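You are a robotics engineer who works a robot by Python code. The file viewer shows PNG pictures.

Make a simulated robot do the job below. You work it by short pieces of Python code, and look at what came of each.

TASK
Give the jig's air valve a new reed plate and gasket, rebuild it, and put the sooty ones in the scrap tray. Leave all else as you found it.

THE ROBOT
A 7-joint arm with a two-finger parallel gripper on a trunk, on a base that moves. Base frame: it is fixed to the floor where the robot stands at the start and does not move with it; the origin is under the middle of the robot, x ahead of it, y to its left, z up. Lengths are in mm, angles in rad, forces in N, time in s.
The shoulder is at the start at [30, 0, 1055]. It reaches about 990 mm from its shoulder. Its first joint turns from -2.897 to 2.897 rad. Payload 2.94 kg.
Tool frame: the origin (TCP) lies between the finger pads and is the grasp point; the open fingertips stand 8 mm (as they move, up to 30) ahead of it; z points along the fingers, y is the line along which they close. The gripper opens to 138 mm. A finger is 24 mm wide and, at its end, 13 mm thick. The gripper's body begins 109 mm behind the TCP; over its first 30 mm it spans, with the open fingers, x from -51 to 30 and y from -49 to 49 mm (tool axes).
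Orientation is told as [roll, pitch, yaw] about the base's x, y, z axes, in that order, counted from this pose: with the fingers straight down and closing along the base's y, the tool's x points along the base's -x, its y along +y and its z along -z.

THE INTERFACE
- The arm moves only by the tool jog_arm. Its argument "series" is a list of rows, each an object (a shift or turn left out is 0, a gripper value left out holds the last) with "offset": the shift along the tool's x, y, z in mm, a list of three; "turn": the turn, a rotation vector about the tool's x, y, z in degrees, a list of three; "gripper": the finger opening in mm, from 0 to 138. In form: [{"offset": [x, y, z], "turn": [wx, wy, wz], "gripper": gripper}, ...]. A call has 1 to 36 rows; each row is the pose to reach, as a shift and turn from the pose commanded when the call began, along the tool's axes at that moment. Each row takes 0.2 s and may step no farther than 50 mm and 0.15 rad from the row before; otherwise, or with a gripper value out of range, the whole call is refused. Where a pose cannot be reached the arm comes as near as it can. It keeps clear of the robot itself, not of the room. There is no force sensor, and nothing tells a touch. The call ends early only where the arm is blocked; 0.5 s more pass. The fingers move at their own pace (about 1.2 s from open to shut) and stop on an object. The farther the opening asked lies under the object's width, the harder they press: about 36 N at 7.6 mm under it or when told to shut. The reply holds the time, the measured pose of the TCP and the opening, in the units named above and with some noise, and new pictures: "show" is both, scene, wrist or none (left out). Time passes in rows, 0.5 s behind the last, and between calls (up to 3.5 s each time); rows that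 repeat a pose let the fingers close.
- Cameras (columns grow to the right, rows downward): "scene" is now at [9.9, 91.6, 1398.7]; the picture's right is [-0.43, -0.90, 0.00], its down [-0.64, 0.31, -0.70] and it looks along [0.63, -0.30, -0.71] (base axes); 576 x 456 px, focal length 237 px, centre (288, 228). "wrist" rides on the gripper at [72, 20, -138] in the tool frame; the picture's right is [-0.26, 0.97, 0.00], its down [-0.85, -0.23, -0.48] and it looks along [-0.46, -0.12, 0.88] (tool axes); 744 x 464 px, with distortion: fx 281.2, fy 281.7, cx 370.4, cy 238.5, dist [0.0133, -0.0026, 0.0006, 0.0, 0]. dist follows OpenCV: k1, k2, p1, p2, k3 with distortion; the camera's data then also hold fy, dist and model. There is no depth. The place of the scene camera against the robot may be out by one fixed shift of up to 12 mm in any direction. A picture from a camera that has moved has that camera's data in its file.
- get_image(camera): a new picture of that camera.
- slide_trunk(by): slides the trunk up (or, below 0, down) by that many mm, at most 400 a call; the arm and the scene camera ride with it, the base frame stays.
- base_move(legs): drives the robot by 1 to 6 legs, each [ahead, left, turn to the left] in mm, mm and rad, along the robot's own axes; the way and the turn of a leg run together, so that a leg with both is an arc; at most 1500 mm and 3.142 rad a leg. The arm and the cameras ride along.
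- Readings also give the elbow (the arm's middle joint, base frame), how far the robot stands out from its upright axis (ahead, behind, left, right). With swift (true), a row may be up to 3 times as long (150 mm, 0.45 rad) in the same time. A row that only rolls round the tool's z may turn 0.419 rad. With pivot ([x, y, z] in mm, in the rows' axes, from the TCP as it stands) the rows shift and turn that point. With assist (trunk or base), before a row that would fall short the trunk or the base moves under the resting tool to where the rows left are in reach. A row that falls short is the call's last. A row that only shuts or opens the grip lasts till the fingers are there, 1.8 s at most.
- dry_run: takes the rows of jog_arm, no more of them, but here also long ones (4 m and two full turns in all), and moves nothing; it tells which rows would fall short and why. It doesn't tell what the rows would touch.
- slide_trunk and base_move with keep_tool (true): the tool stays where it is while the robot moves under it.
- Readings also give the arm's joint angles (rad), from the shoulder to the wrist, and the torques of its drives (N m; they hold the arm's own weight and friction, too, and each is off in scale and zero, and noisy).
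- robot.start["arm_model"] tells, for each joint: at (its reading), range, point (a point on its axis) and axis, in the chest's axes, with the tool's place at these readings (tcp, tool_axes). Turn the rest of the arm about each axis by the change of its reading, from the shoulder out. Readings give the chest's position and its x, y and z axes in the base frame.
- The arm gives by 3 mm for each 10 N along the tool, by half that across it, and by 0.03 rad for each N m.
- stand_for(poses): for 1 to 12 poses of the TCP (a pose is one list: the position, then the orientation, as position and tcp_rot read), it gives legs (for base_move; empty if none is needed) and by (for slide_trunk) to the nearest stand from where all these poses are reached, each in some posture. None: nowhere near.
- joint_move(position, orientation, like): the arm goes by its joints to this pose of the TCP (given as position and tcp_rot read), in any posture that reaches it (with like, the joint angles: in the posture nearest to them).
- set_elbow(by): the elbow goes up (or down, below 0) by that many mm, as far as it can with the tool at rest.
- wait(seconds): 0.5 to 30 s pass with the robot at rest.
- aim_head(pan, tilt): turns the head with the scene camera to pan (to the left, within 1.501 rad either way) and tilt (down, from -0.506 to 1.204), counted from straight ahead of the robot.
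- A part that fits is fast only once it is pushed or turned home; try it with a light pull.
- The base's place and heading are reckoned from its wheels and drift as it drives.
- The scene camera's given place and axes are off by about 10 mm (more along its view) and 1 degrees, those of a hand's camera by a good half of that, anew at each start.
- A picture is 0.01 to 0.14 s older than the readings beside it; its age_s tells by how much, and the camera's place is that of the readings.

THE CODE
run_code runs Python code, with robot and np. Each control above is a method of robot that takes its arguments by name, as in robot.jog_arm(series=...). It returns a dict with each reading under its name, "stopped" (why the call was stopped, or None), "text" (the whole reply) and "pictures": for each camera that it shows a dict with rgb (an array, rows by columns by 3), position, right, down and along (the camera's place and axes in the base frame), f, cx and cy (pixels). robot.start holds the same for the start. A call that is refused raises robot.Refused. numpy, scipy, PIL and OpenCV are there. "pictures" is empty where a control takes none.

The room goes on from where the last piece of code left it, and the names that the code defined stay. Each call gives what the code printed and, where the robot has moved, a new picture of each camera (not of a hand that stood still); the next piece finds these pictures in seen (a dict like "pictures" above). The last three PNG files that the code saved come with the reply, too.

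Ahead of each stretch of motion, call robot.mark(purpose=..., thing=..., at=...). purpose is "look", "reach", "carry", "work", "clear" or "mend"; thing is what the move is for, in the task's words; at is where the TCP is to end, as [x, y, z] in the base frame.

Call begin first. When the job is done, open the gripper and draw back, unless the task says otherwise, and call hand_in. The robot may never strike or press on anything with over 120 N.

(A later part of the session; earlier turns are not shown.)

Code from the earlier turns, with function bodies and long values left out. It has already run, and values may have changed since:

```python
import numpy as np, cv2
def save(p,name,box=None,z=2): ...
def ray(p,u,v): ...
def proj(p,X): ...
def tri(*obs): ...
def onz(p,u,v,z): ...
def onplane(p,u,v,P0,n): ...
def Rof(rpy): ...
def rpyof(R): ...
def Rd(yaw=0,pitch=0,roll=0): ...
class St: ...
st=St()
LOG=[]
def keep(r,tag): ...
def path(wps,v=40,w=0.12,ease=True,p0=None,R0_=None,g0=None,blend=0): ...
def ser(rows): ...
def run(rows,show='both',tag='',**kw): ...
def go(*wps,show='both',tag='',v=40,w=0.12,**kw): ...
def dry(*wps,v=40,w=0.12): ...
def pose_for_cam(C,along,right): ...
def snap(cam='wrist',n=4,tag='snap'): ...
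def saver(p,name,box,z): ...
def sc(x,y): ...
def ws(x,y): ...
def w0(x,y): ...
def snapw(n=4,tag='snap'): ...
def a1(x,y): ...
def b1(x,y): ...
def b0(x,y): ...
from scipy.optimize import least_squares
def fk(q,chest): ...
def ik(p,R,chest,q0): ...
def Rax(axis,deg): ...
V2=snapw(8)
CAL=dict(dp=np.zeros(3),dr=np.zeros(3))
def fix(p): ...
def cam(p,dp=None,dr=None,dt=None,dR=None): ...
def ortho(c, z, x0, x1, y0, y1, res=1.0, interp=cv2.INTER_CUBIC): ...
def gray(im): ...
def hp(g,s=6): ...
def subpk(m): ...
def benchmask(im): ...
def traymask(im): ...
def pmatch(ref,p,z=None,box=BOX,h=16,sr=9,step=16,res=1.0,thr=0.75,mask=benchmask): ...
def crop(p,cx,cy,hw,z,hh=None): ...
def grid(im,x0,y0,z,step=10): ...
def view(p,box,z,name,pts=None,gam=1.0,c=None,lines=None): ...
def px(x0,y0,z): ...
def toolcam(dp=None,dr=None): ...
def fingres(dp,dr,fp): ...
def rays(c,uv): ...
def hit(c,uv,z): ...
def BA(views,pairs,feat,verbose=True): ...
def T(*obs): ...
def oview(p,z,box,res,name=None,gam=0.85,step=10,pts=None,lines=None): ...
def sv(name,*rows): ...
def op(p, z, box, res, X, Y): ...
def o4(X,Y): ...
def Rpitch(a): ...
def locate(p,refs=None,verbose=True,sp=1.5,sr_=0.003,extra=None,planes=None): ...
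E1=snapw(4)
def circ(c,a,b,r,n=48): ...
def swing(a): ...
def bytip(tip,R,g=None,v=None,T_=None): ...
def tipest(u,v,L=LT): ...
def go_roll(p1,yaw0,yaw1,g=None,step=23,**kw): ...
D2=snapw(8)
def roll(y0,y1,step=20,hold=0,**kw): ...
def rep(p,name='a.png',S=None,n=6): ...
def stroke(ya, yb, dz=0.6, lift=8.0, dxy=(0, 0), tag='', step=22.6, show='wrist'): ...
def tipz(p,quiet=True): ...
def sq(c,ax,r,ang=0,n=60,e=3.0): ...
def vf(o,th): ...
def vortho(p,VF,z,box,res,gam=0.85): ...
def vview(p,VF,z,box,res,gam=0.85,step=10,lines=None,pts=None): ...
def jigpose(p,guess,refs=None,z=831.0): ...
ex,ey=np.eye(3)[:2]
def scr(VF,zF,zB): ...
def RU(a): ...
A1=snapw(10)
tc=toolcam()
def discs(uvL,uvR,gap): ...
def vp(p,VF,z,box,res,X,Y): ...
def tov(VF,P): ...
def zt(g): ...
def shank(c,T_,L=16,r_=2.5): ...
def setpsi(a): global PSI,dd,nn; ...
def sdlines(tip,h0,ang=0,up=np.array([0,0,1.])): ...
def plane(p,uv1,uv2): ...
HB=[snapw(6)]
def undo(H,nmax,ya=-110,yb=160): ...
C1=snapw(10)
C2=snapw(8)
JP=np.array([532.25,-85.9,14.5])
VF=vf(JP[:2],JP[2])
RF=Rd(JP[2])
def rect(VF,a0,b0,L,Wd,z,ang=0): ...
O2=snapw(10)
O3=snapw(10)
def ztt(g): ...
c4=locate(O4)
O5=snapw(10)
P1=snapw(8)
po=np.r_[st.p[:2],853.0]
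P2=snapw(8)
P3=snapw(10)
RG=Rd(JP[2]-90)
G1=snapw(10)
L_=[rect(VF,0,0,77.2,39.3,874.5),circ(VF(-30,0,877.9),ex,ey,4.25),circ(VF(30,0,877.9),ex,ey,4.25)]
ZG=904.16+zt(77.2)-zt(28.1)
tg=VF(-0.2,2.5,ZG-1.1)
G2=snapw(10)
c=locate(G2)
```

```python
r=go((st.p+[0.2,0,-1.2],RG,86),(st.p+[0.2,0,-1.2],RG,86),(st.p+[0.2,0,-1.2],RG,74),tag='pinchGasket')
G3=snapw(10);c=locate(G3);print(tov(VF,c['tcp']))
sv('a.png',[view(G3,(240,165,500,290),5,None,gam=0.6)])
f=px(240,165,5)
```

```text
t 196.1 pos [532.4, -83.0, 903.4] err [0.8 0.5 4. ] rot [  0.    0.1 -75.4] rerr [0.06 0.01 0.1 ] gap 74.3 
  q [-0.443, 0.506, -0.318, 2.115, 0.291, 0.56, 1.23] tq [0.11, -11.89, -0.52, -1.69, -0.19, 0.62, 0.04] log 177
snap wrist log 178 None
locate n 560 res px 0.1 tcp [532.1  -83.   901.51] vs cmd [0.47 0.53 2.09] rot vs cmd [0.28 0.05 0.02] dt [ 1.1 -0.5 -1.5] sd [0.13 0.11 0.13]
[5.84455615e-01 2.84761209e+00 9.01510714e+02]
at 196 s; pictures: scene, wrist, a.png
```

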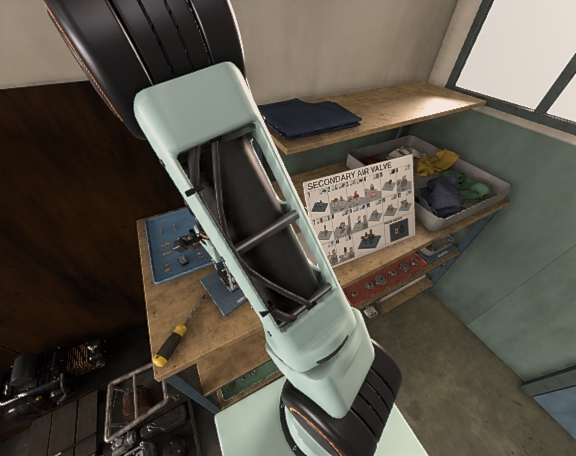

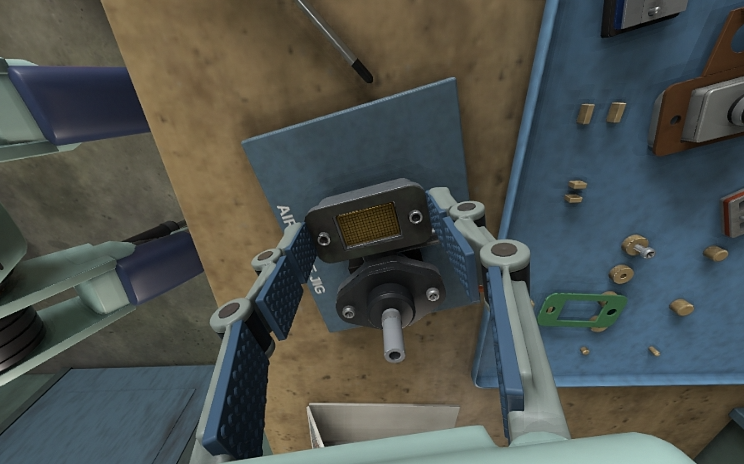

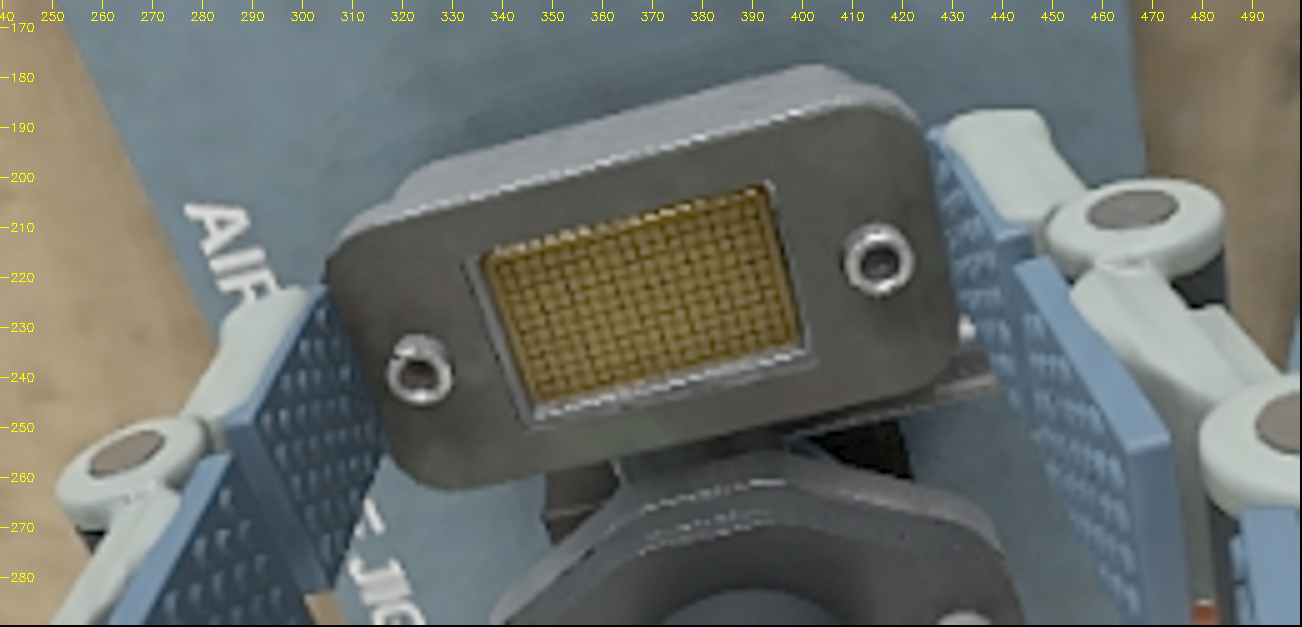

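```python
robot.mark(purpose='work',thing='sooty gasket: lift it off its dowels',at=[float(x) for x in st.p+[0,0,8]])
r=go((st.p+[0,0,8],RG,74,1.6),tag='liftGasket')
G4=snapw(10);c=locate(G4);print(tov(VF,c['tcp']))
sv('a.png',[view(G3,(270,165,470,290),6,None,gam=0.6)],[view(G4,(270,165,470,290),6,None,gam=0.6)])
```

```text
t 197.4 pos [531.3, -81.8, 909.3] err [-0.3  1.7  1.9] rot [  0.2   0.1 -75.5] rerr [ 0.15 -0.14  0.04] gap 73.7 
  q [-0.45, 0.49, -0.325, 2.117, 0.284, 0.572, 1.236] tq [0.27, -14.13, -0.63, -1.97, -0.19, 0.79, 0.02] log 180
snap wrist log 181 None
locate n 615 res px 0.09 tcp [532.62 -82.75 908.16] vs cmd [0.99 0.78 0.74] rot vs cmd [ 0.29 -0.01  0.07] dt [ 2.1 -0.9 -0.8] sd [0.14 0.11 0.13]
[  1.15240615   2.96075601 908.15865342]
at 197 s; pictures: scene, wrist, a.png
```

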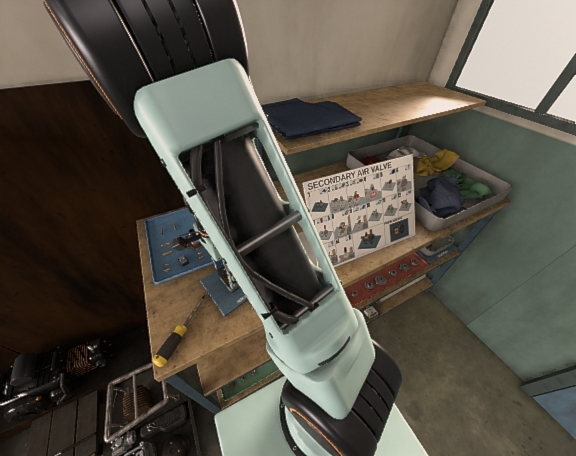

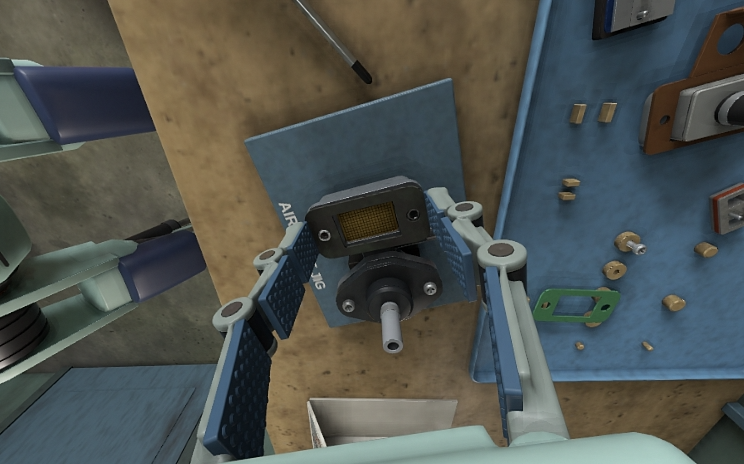

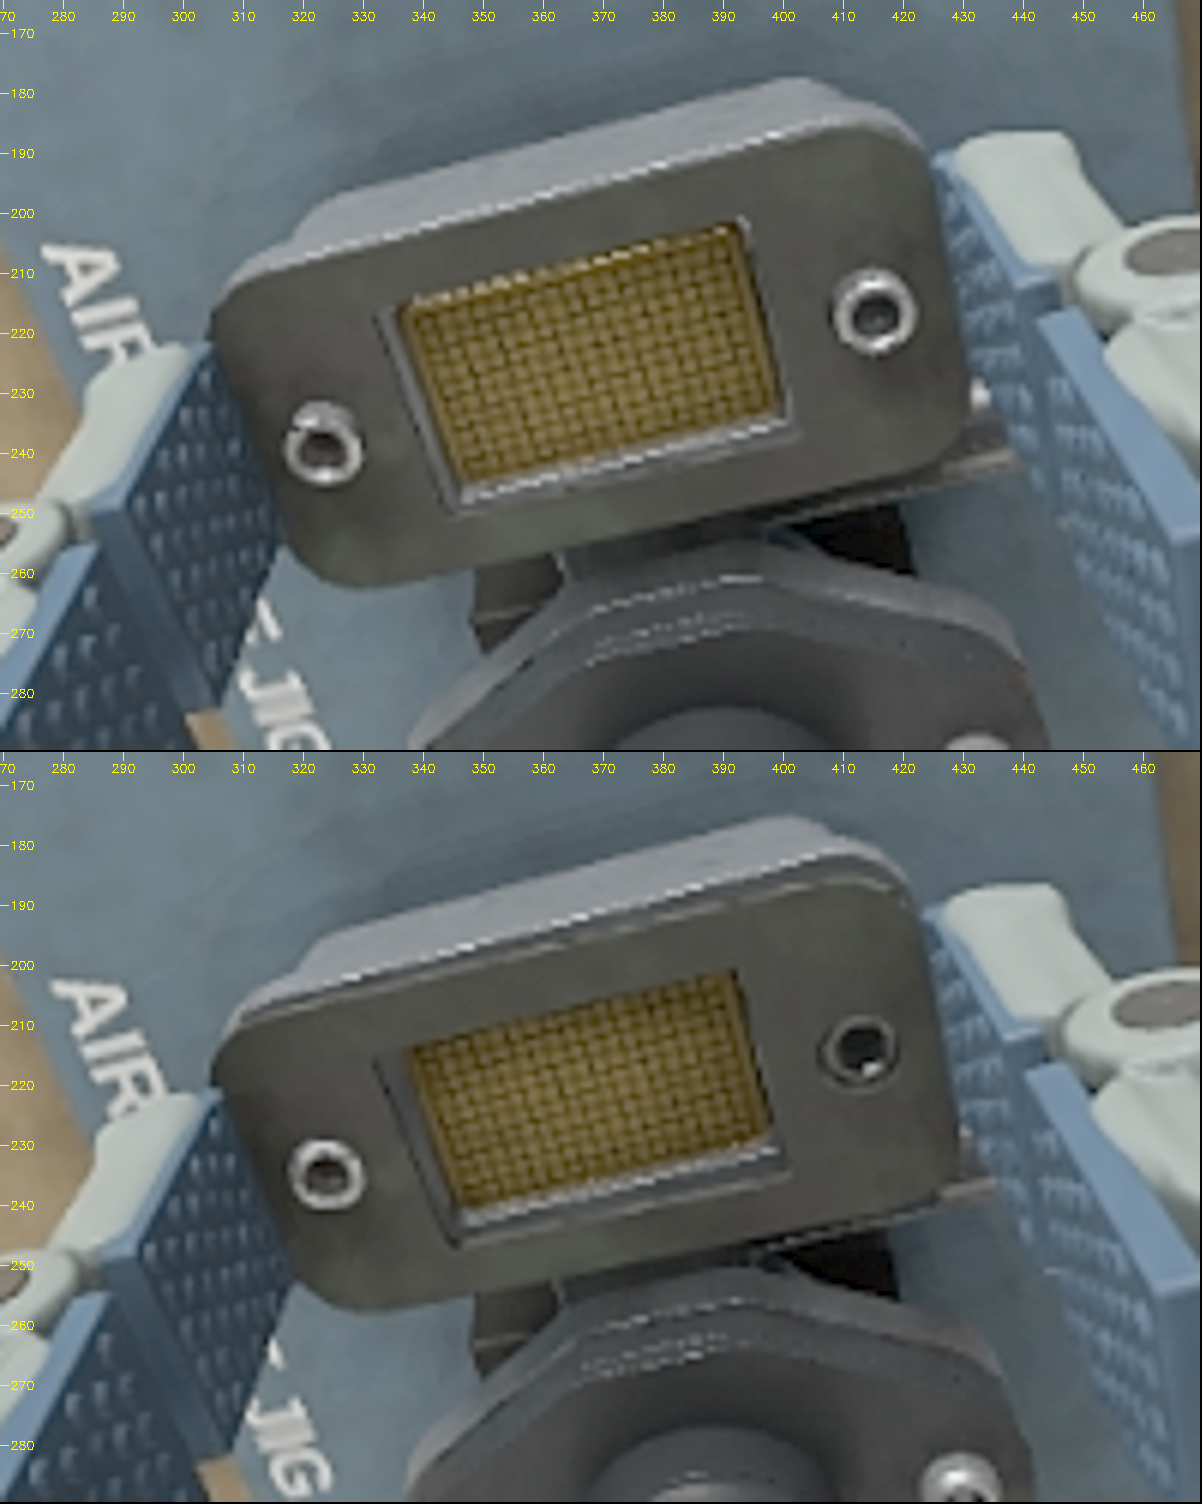

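```python
f=px(240,165,5)
discs(f(77,472),f(1190,203),85.7);discs(f(126,453),f(1133,210),74.3)
print('G2 tips',[tipest(*f(*uv),23.0).round(1) for uv in ((289,305),(352,455),(972,123))])
print('G3 tips',[tipest(*f(*uv),25.0).round(1) for uv in ((322,287),(387,445),(927,130))])
sv('a.png',[vview(p,VF,874.5,(-55,55,-35,35),7,gam=0.6,lines=[rect(VF,0,0,77.2,39.3,874.5),rect(VF,0,0,40,26,874.5)]) for p in (G2,G3,G4)])
print([tov(VF,cam(p)['position']).round(1) for p in (G2,G3,G4)])
sv('b.png',[view(p,(290,205,340,270),10,None,gam=0.55) for p in (G2,G3,G4)],[view(p,(400,175,450,250),10,None,gam=0.55) for p in (G2,G3,G4)])
```

```text
gap 85.7 disc half-span - gap/2 13.45 tip z 23.2 y off 0.09 [-0.03 -0.12  0.03  0.11]
gap 74.3 disc half-span - gap/2 14.3 tip z 24.7 y off 0.15 [-0.   -0.01  0.    0.01]
G2 tips [array([ 10.9, -42.7,  23. ]), array([-11.7, -43. ,  23. ]), array([12.2, 43.2, 23. ])]
G3 tips [array([ 11.4, -38.6,  25. ]), array([-12.5, -38.8,  25. ]), array([11.9, 38.2, 25. ])]
[array([  20.8,   75.2, 1037.2]), array([  21.6,   75.1, 1037. ]), array([  22. ,   75.3, 1043.6])]
at 197 s; pictures: a.png, b.png
```

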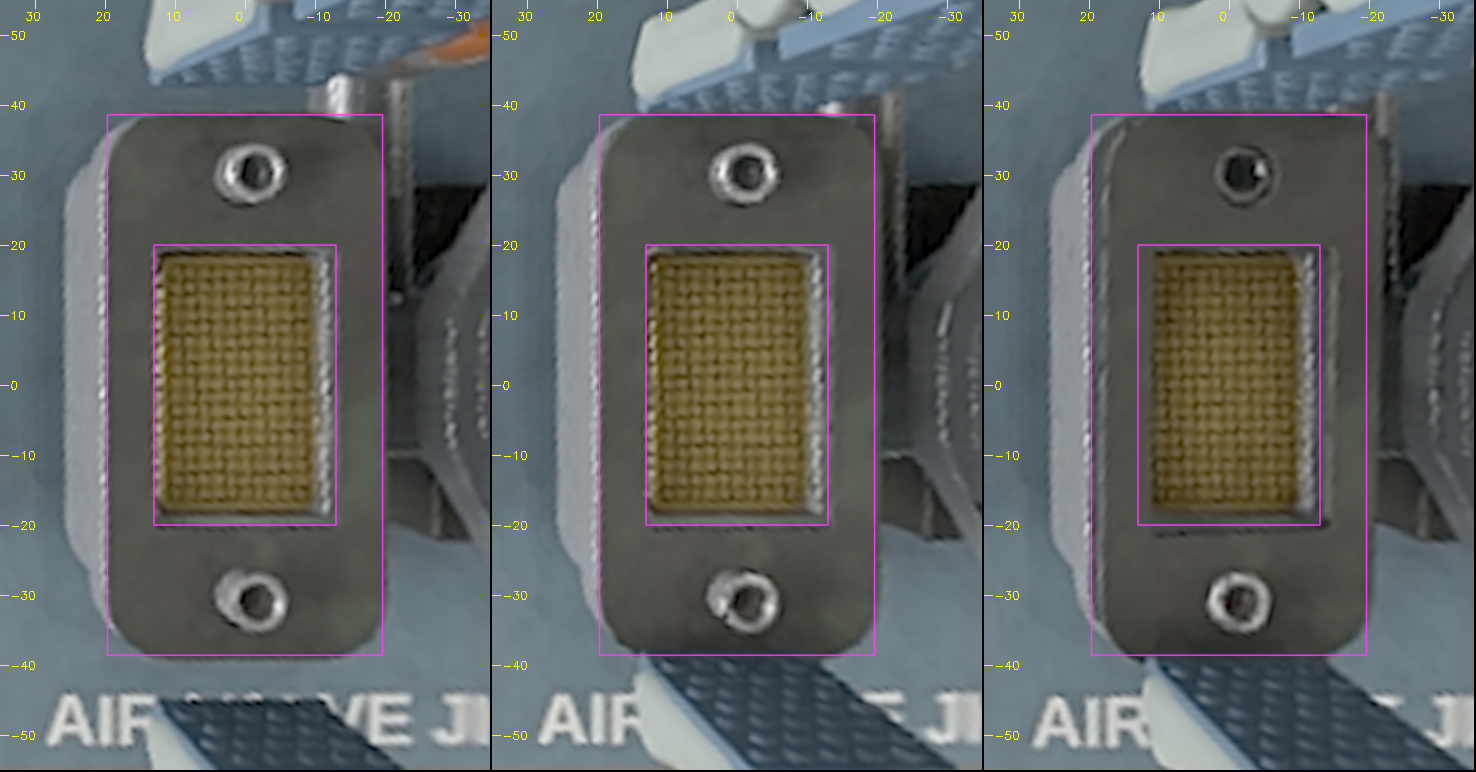

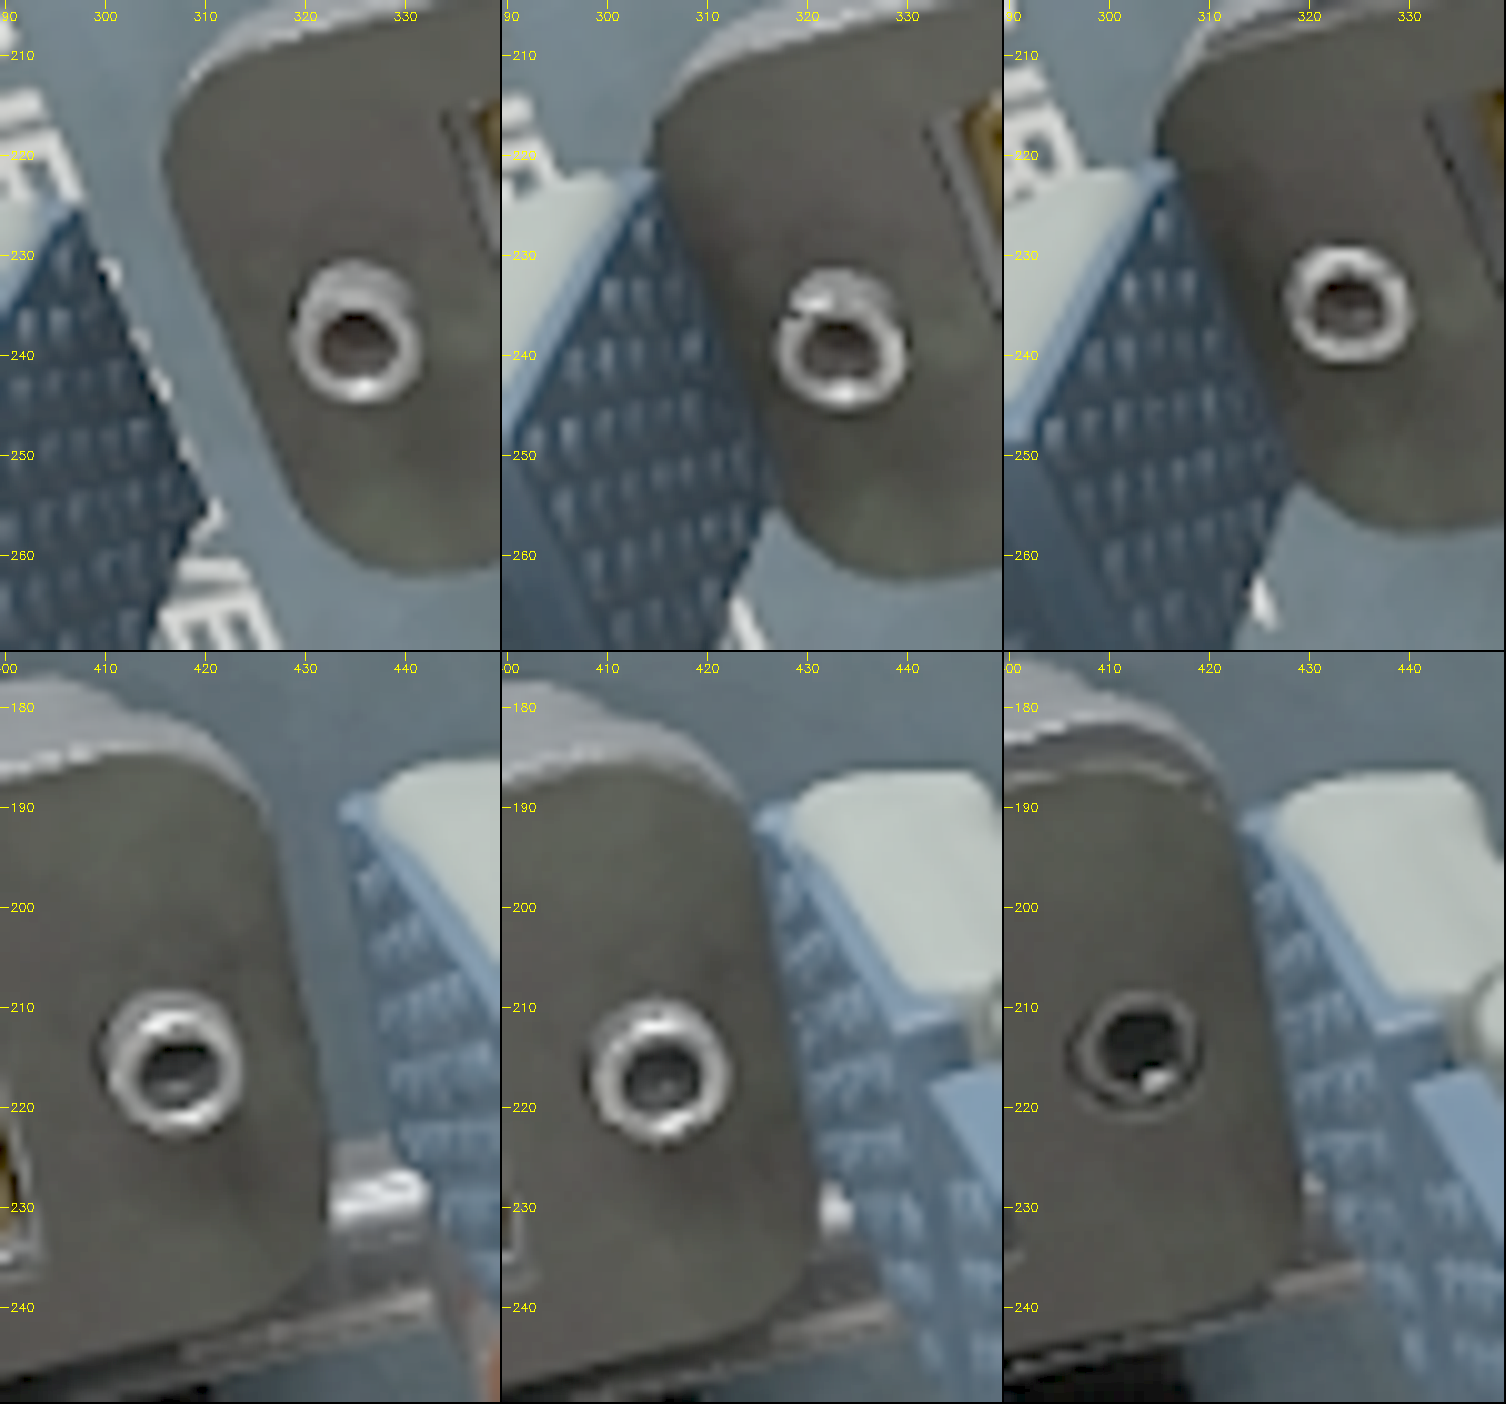

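```python
ea=VF(1,0,0)-VF(0,0,0);eb=VF(0,1,0)-VF(0,0,0)
robot.mark(purpose='mend',thing='sooty gasket: take a deeper grip',at=[float(x) for x in st.p+[0,0,-6]])
p1=st.p-ea*2.4
r=go((p1,RG,74),(p1,RG,74),(p1,RG,79.2),(p1+[0,0,-6.5],RG,79.2,1.7),tag='deeper')
G5=snapw(10);c=locate(G5);print(tov(VF,c['tcp']))
sv('a.png',[view(p,(290,175,450,275),8,None,gam=0.55) for p in (G5,)])
sv('b.png',[vview(p,VF,874.5,(-55,55,-35,35),7,gam=0.6,lines=[rect(VF,0,0,77.2,39.3,874.5),rect(VF,0,0,40,26,874.5)]) for p in (G4,G5)])
```

```text
t 199.2 pos [530.8, -84.6, 903.3] err [ 1.5 -0.5  2.4] rot [  0.3   0.1 -75.5] rerr [ 0.2  -0.3  -0.02] gap 79.6 
  q [-0.44, 0.496, -0.316, 2.133, 0.295, 0.545, 1.22] tq [1.09, -13.22, -0.85, -2.11, -0.16, 0.67, 0.01] log 183
snap wrist log 184 None
locate n 589 res px 0.1 tcp [530.15 -84.24 902.98] vs cmd [ 0.84 -0.11  2.06] rot vs cmd [ 0.43 -0.36  0.1 ] dt [2.3 0.8 0.7] sd [0.13 0.11 0.13]
[ -1.62001304   2.12937901 902.97950184]
at 199 s; pictures: scene, wrist, a.png, b.png
```

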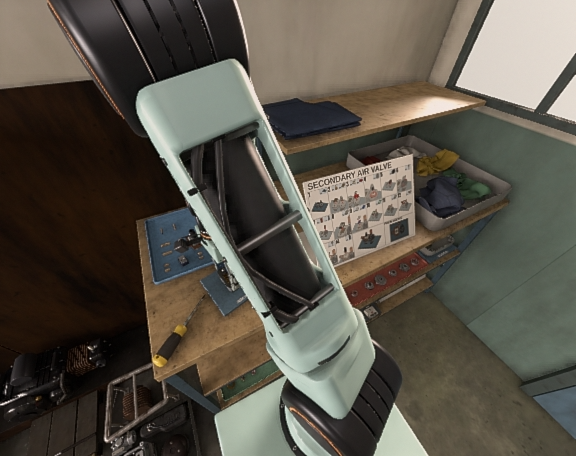

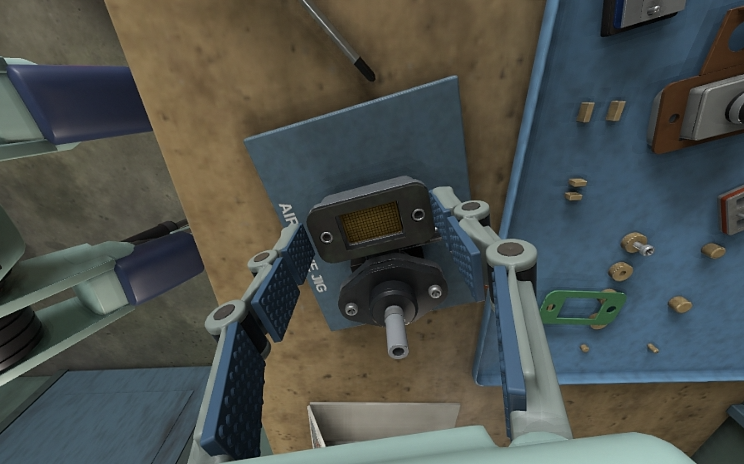

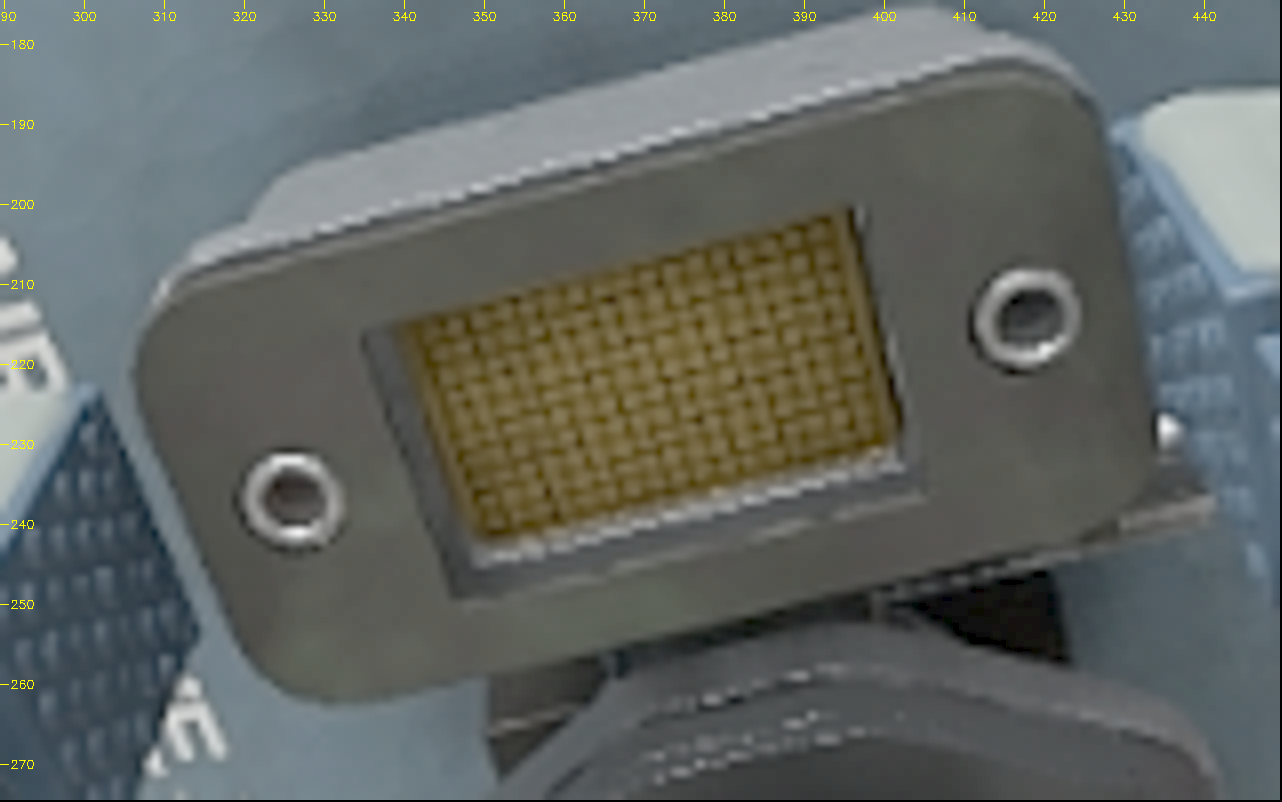

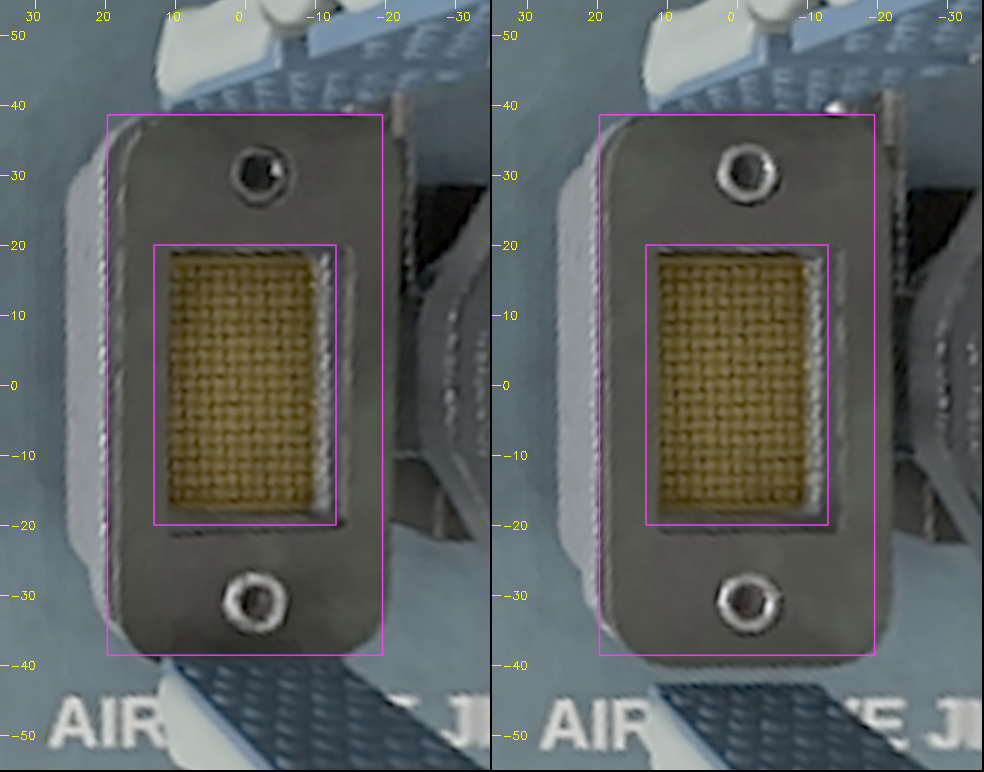

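```python
p1=st.p.copy();p2=p1+ea*2.3
r=go((p1+ea*0.8,RG,73.5),(p2,RG,73.5),(p2+[0,0,5],RG,73.5,1.7),(p2+[0,0,14],RG,73.5,4.5),tag='liftGasket2')
G6=snapw(10);c=locate(G6);print(tov(VF,c['tcp']))
sv('a.png',[view(p,(290,165,450,275),8,None,gam=0.55) for p in (G6,)])
```

```text
t 201.3 pos [530.5, -84.6, 917.2] err [-1.  -1.   2.3] rot [  0.1   0.3 -75.4] rerr [0.29 0.02 0.1 ] gap 72.9 
  q [-0.456, 0.469, -0.333, 2.121, 0.274, 0.592, 1.241] tq [0.13, -14.38, -0.65, -3.95, -0.07, 0.09, 0.05] log 186
snap wrist log 187 None
locate n 672 res px 0.09 tcp [530.82 -84.24 916.03] vs cmd [-0.72 -0.68  1.12] rot vs cmd [0.31 0.1  0.15] dt [ 2.5 -1.5 -0.4] sd [0.14 0.12 0.14]
[ -0.97267319   1.96691813 916.03492633]
at 201 s; pictures: scene, wrist, a.png
```

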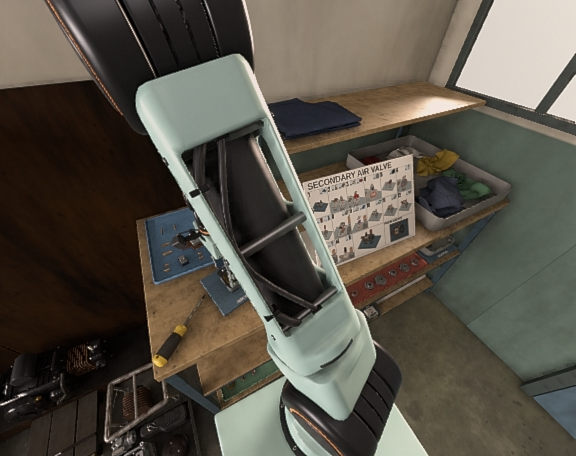

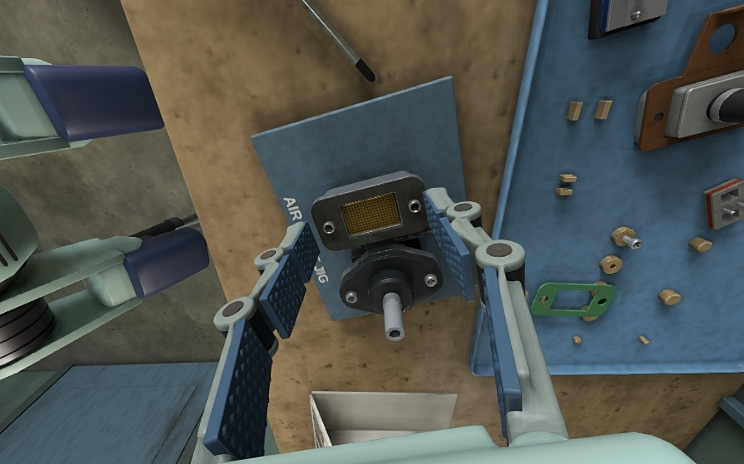

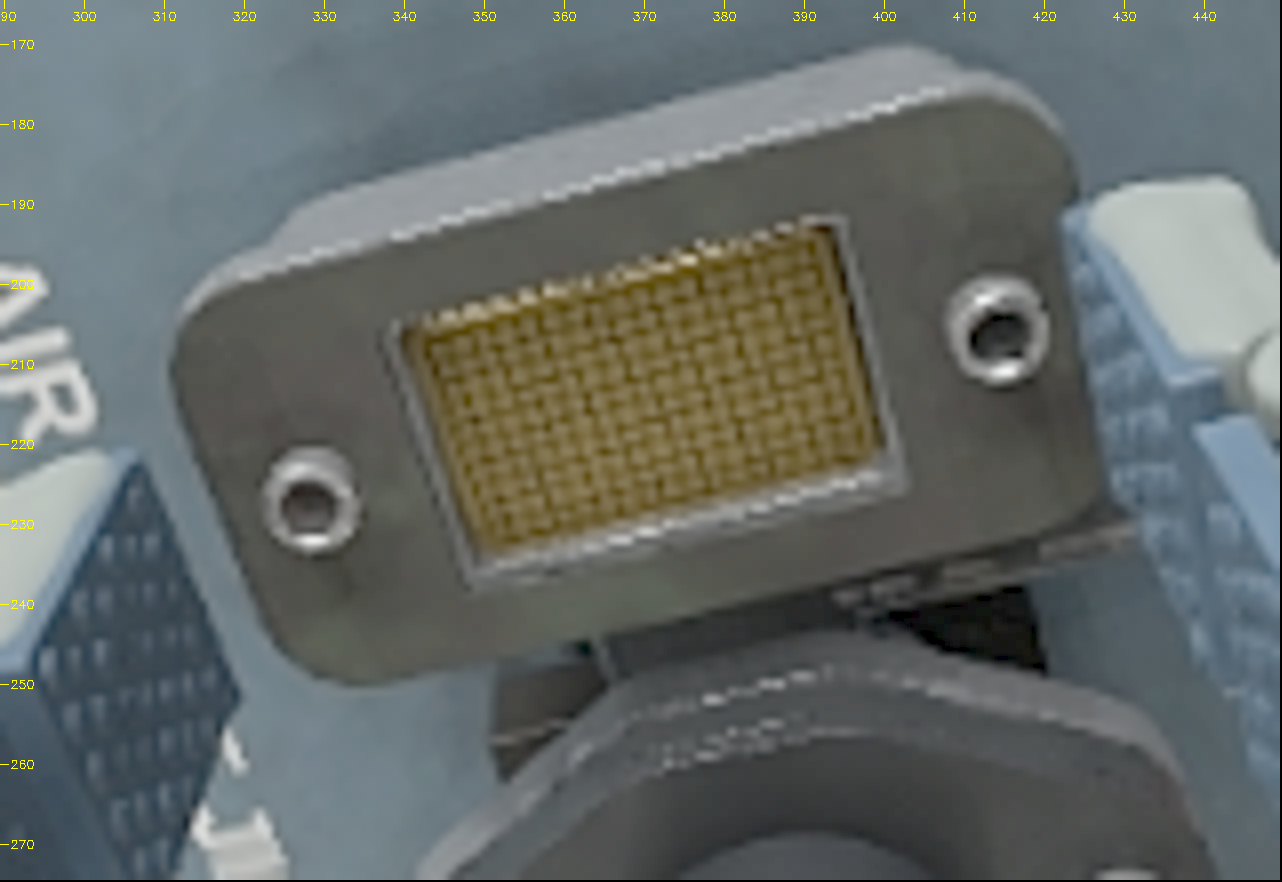

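```python
def shift(pa,pb,box,sr=5):
    a=cv2.resize(gray(pa['rgb']),None,fx=4,fy=4,interpolation=cv2.INTER_CUBIC);b=cv2.resize(gray(pb['rgb']),None,fx=4,fy=4,interpolation=cv2.INTER_CUBIC)
    x0,y0,x1,y1=[4*v for v in box];s4=4*sr
    pk=subpk(cv2.matchTemplate(b[y0-s4:y1+s4,x0-s4:x1+s4],a[y0:y1,x0:x1],cv2.TM_CCOEFF_NORMED))
    return None if pk is None else (round((pk[1]-s4)/4,2),round((pk[0]-s4)/4,2),round(pk[2],2))
B_={'Lmid':(222,300,244,320),'Ldist':(255,250,276,262),'Ltip':(288,226,304,246),'Rmid':(488,242,518,258),'Rdist':(454,201,478,213),'Rtip':(428,190,442,206)}
for n,p in (('G3',G3),('G4',G4),('G5',G5)):
    print(n,p['gap'],{k:shift(G6,p,b,9) for k,b in B_.items()})
print('px per mm of y at tip/dist/mid',[ (proj(tc,[13,40,z])-proj(tc,[13,39,z])).round(2) for z in (20,-11,-50)])
print('px per mm of z',[ (proj(tc,[13,y,z+1])-proj(tc,[13,y,z])).round(2) for y in (-45,45) for z in (20,-11,-50)])
sv('a.png',[view(G3,(190,170,560,400),4,None,gam=0.6)])
```

```text
G3 74.3 {'Lmid': (np.float32(-3.93), np.float32(1.55), 0.95), 'Ldist': (np.float32(-2.83), np.float32(1.02), 0.97), 'Ltip': (np.float32(-2.49), np.float32(0.81), 1.0), 'Rmid': (np.float32(4.95), np.float32(-0.34), 0.98), 'Rdist': (np.float32(3.55), np.float32(-0.45), 0.98), 'Rtip': (np.float32(3.0), np.float32(-0.34), 0.99)}
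G4 73.7 {'Lmid': (np.float32(-1.27), np.float32(0.47), 0.95), 'Ldist': (np.float32(-0.83), np.float32(0.28), 0.97), 'Ltip': (np.float32(-0.8), np.float32(0.23), 1.0), 'Rmid': (np.float32(1.82), np.float32(-0.12), 0.99), 'Rdist': (np.float32(1.37), np.float32(-0.15), 0.98), 'Rtip': (np.float32(1.06), np.float32(-0.32), 1.0)}
G5 79.6 {'Lmid': (np.float32(-8.69), np.float32(3.31), 0.98), 'Ldist': (np.float32(-6.65), np.float32(2.57), 0.97), 'Ltip': (np.float32(-5.94), np.float32(2.28), 1.0), 'Rmid': None, 'Rdist': (np.float32(8.01), np.float32(-1.04), 0.98), 'Rtip': (np.float32(6.72), np.float32(-0.92), 1.0)}
px per mm of y at tip/dist/mid [array([[ 1.73, -0.44]]), array([[ 2.09, -0.5 ]]), array([[ 2.84, -0.62]])]
px per mm of z [array([[ 0.4 , -0.71]]), array([[ 0.57, -1.  ]]), array([[ 0.98, -1.73]]), array([[-0.37, -0.56]]), array([[-0.53, -0.81]]), array([[-0.96, -1.46]])]
at 201 s; pictures: a.png
```

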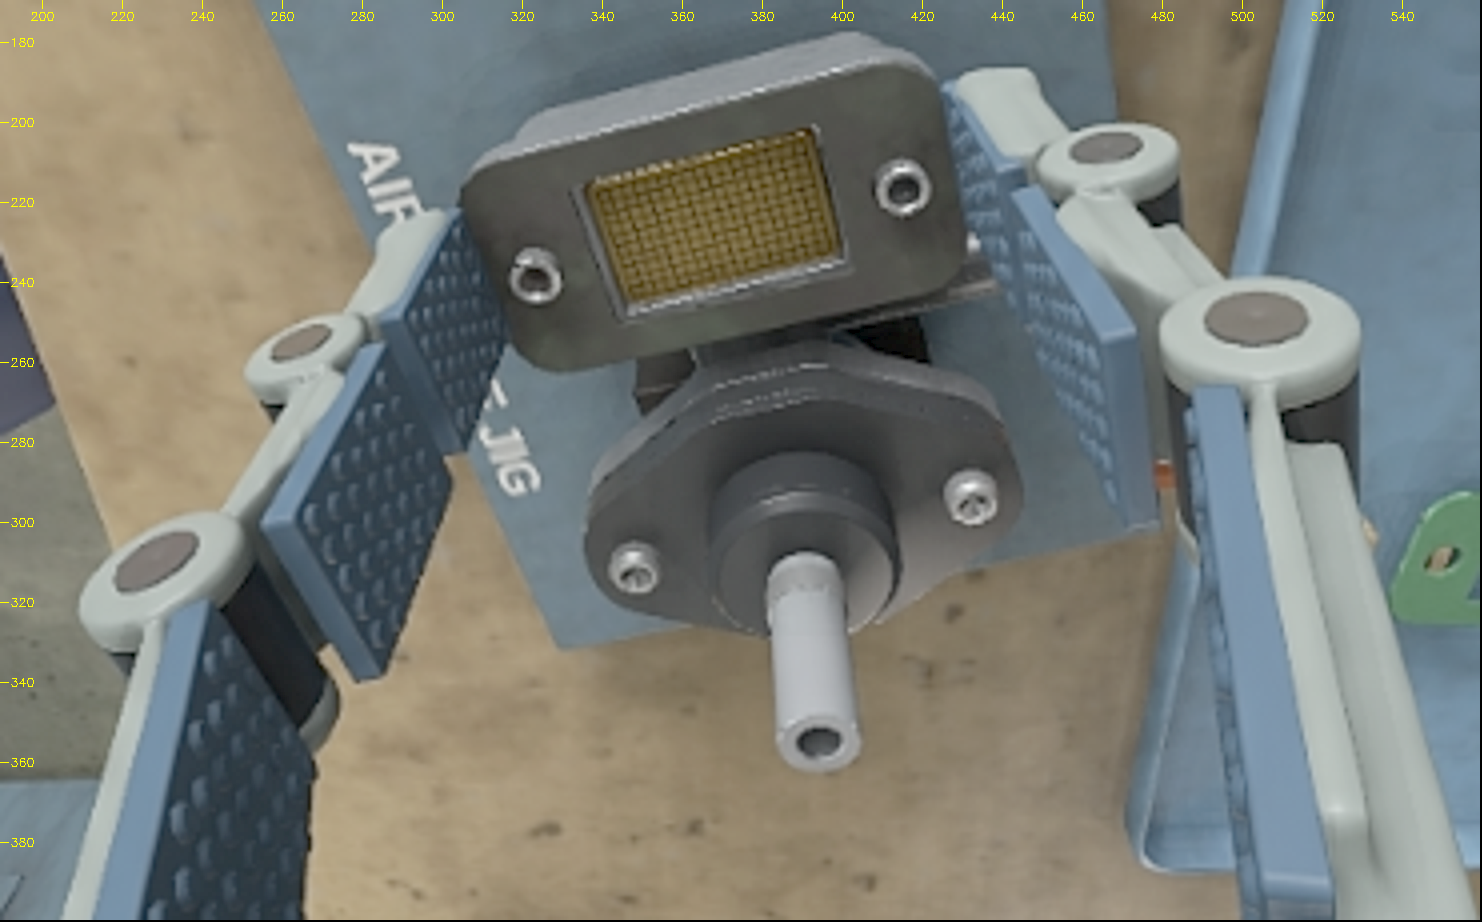

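```python
print([(i,LOG[i]['tag'],LOG[i]['cam']) for i in range(174,188)])
print('reply G3',{k:shift(G6,LOG[177],b,9) for k,b in B_.items()})
print('reply G4',{k:shift(G6,LOG[180],b,9) for k,b in B_.items()})
print('reply G6',{k:shift(G6,LOG[186],b,9) for k,b in B_.items()})
def fgap(p,g0):
    # real gap from the two distal joint discs, found by template from the nearest unloaded picture
    out=[]
    REF=[(G6,(265.9,255.3),73.2),(A1,None,19.8),(O2,None,28.1),(C1,None,33.5),(V2,None,47.6),(G2,None,85.7)]
    ref=min(REF,key=lambda r_:abs(r_[2]-g0));gr=ref[2];fp=CAL['fp']
    for sy in (-1,1):
        X=np.array([fp[3],sy*(gr/2+13.8),zt(gr)-fp[5]]);u,v=proj(tc,X)[0];u,v=int(round(u)),int(round(v))
        s_=shift(ref[0],p,(u-9,v-5,u+9,v+6),12)
        def ff(g): return proj(tc,[fp[3],sy*(g[0]/2+13.8),zt(g[0])-fp[5]])[0]-proj(tc,X)[0]-np.array(s_[:2],float)
        out.append(least_squares(ff,[gr]).x[0] if s_ else np.nan)
    return np.round(out,2)
for n,p,g in (('hose',C2,19.1),('plate',O5,23.1),('handle',E1,32.8),('handle',D2,33.3),('light handle',HB[-1],33.8),('P3',P3,32.2),('G3',G3,74.3),('G4',G4,73.7),('G5',G5,79.6),('O3',O3,28.1)):
    print(n,g,fgap(p,g))
```

```text
[(174, 'atGasket', 'wrist'), (175, 'snap', 'wrist'), (176, 'pinchGasket', 'scene'), (177, 'pinchGasket', 'wrist'), (178, 'snap', 'wrist'), (179, 'liftGasket', 'scene'), (180, 'liftGasket', 'wrist'), (181, 'snap', 'wrist'), (182, 'deeper', 'scene'), (183, 'deeper', 'wrist'), (184, 'snap', 'wrist'), (185, 'liftGasket2', 'scene'), (186, 'liftGasket2', 'wrist'), (187, 'snap', 'wrist')]
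reply G3 {'Lmid': (np.float32(-3.93), np.float32(1.55), 0.95), 'Ldist': (np.float32(-2.83), np.float32(1.02), 0.97), 'Ltip': (np.float32(-2.49), np.float32(0.81), 1.0), 'Rmid': (np.float32(4.95), np.float32(-0.34), 0.98), 'Rdist': (np.float32(3.54), np.float32(-0.45), 0.98), 'Rtip': (np.float32(3.0), np.float32(-0.32), 0.99)}
reply G4 {'Lmid': (np.float32(-1.27), np.float32(0.47), 0.95), 'Ldist': (np.float32(-0.82), np.float32(0.28), 0.97), 'Ltip': (np.float32(-0.8), np.float32(0.23), 1.0), 'Rmid': (np.float32(1.82), np.float32(-0.12), 0.99), 'Rdist': (np.float32(1.36), np.float32(-0.15), 0.98), 'Rtip': (np.float32(1.05), np.float32(-0.3), 1.0)}
reply G6 {'Lmid': (np.float32(0.0), np.float32(0.0), 1.0), 'Ldist': (np.float32(-0.0), np.float32(0.0), 1.0), 'Ltip': (np.float32(-0.0), np.float32(-0.0), 1.0), 'Rmid': (np.float32(0.0), np.float32(0.0), 1.0), 'Rdist': (np.float32(0.0), np.float32(0.0), 1.0), 'Rtip': (np.float32(-0.01), np.float32(0.02), 1.0)}
hose 19.1 [17.88 17.71]
plate 23.1 [22.33 22.1 ]
handle 32.8 [33.33 32.43]
handle 33.3 [  nan 34.57]
light handle 33.8 [34.2  31.88]
P3 32.2 [32.33 32.36]
G3 74.3 [76.08 76.27]
G4 73.7 [74.02 74.42]
G5 79.6 [79.95 79.88]
O3 28.1 [28.09 28.09]
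at 201 s; pictures: none, as the robot has not moved
```

```python
st.p=c['tcp'].copy()
robot.mark(purpose='mend',thing='sooty gasket: pinch it deeper',at=[float(x) for x in VF(-0.15,2,900)])
tg=VF(-0.15,1.8,899.6)
r=go((st.p,RG,83),(tg+[0,0,4],RG,83,6),(tg,RG,83,2),tag='atGasket2')
G7=snapw(10);c=locate(G7);print(tov(VF,c['tcp']))
sv('b.png',[vview(p,VF,874.5,(-55,55,-35,35),8,gam=0.6,lines=[rect(VF,0,0,77.2,39.3,874.5),rect(VF,0,0,40,26,874.5)]) for p in (G7,)])
```

```text
t 203.1 pos [532.0, -83.7, 900.3] err [0.3 0.5 0.7] rot [  0.1   0.3 -75.4] rerr [0.29 0.02 0.1 ] gap 82.7 
  q [-0.435, 0.511, -0.312, 2.117, 0.297, 0.553, 1.22] tq [0.8, -14.76, -0.57, -3.33, 0.05, -0.06, 0.0] log 189
snap wrist log 190 None
locate n 551 res px 0.11 tcp [532.6  -84.43 899.6 ] vs cmd [ 0.94 -0.23 -0.  ] rot vs cmd [0.33 0.12 0.14] dt [ 1.4  0.  -0.6] sd [0.13 0.11 0.12]
[7.06393308e-01 1.33763990e+00 8.99597005e+02]
at 203 s; pictures: scene, wrist, b.png
```

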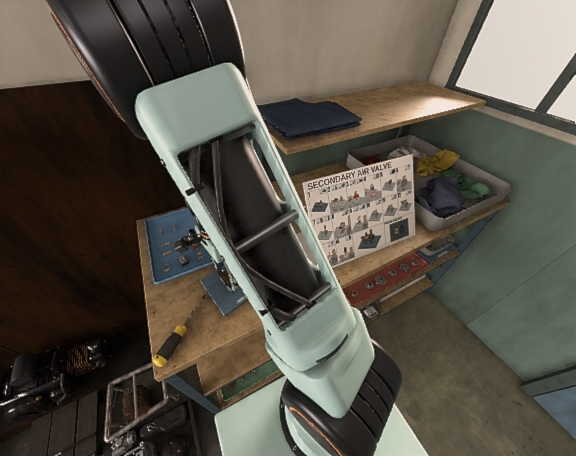

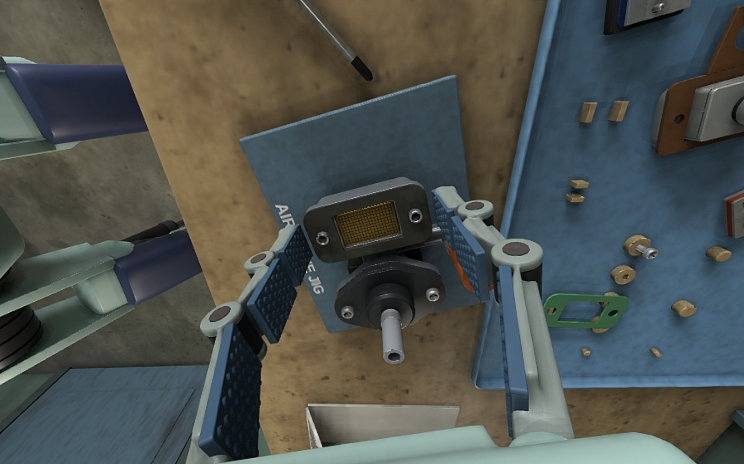

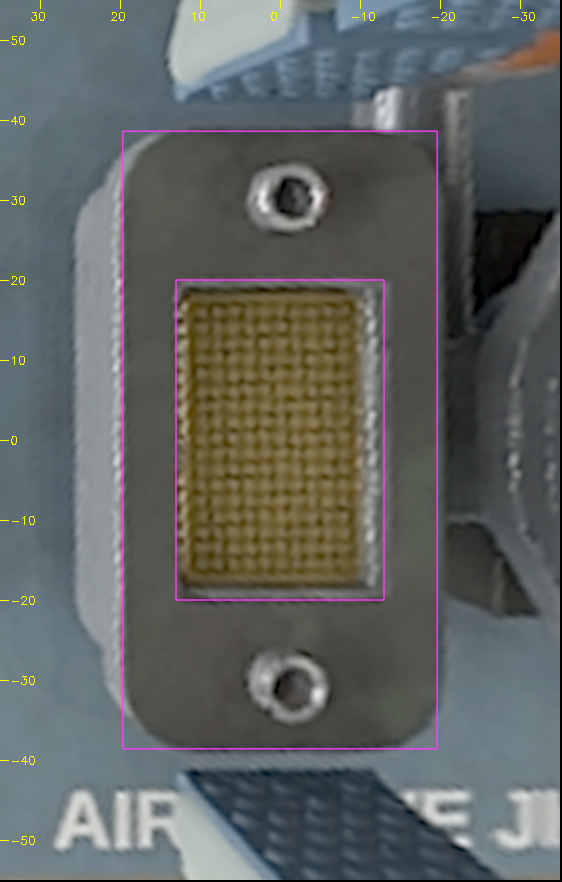

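```python
p1=st.p-ea*0.8+[0,0,0.15]
r=go((p1,RG,83),(p1,RG,83),(p1,RG,75.4),tag='pinch2')
G8=snapw(10);c=locate(G8);print(tov(VF,c['tcp']),'real gap',fgap(G8,76))
sv('b.png',[vview(p,VF,874.5,(-55,55,-35,35),8,gam=0.6,lines=[rect(VF,0,0,77.2,39.3,874.5),rect(VF,0,0,40,26,874.5)]) for p in (G7,G8)])
```

```text
t 204.2 pos [532.7, -83.7, 902.5] err [1.8 0.7 2.8] rot [  0.1   0.2 -75.4] rerr [ 0.18 -0.01  0.1 ] gap 75.2 
  q [-0.44, 0.506, -0.316, 2.117, 0.293, 0.559, 1.223] tq [0.87, -12.17, -0.69, -1.61, -0.21, 0.27, -0.04] log 192
snap wrist log 193 None
locate n 562 res px 0.1 tcp [532.46 -83.74 902.18] vs cmd [1.58 0.65 2.43] rot vs cmd [0.3  0.08 0.14] dt [ 0.9 -0.8 -1.3] sd [0.13 0.11 0.13]
[7.42637974e-01 2.03836275e+00 9.02177190e+02] real gap [75.63 75.75]
at 204 s; pictures: scene, wrist, b.png
```

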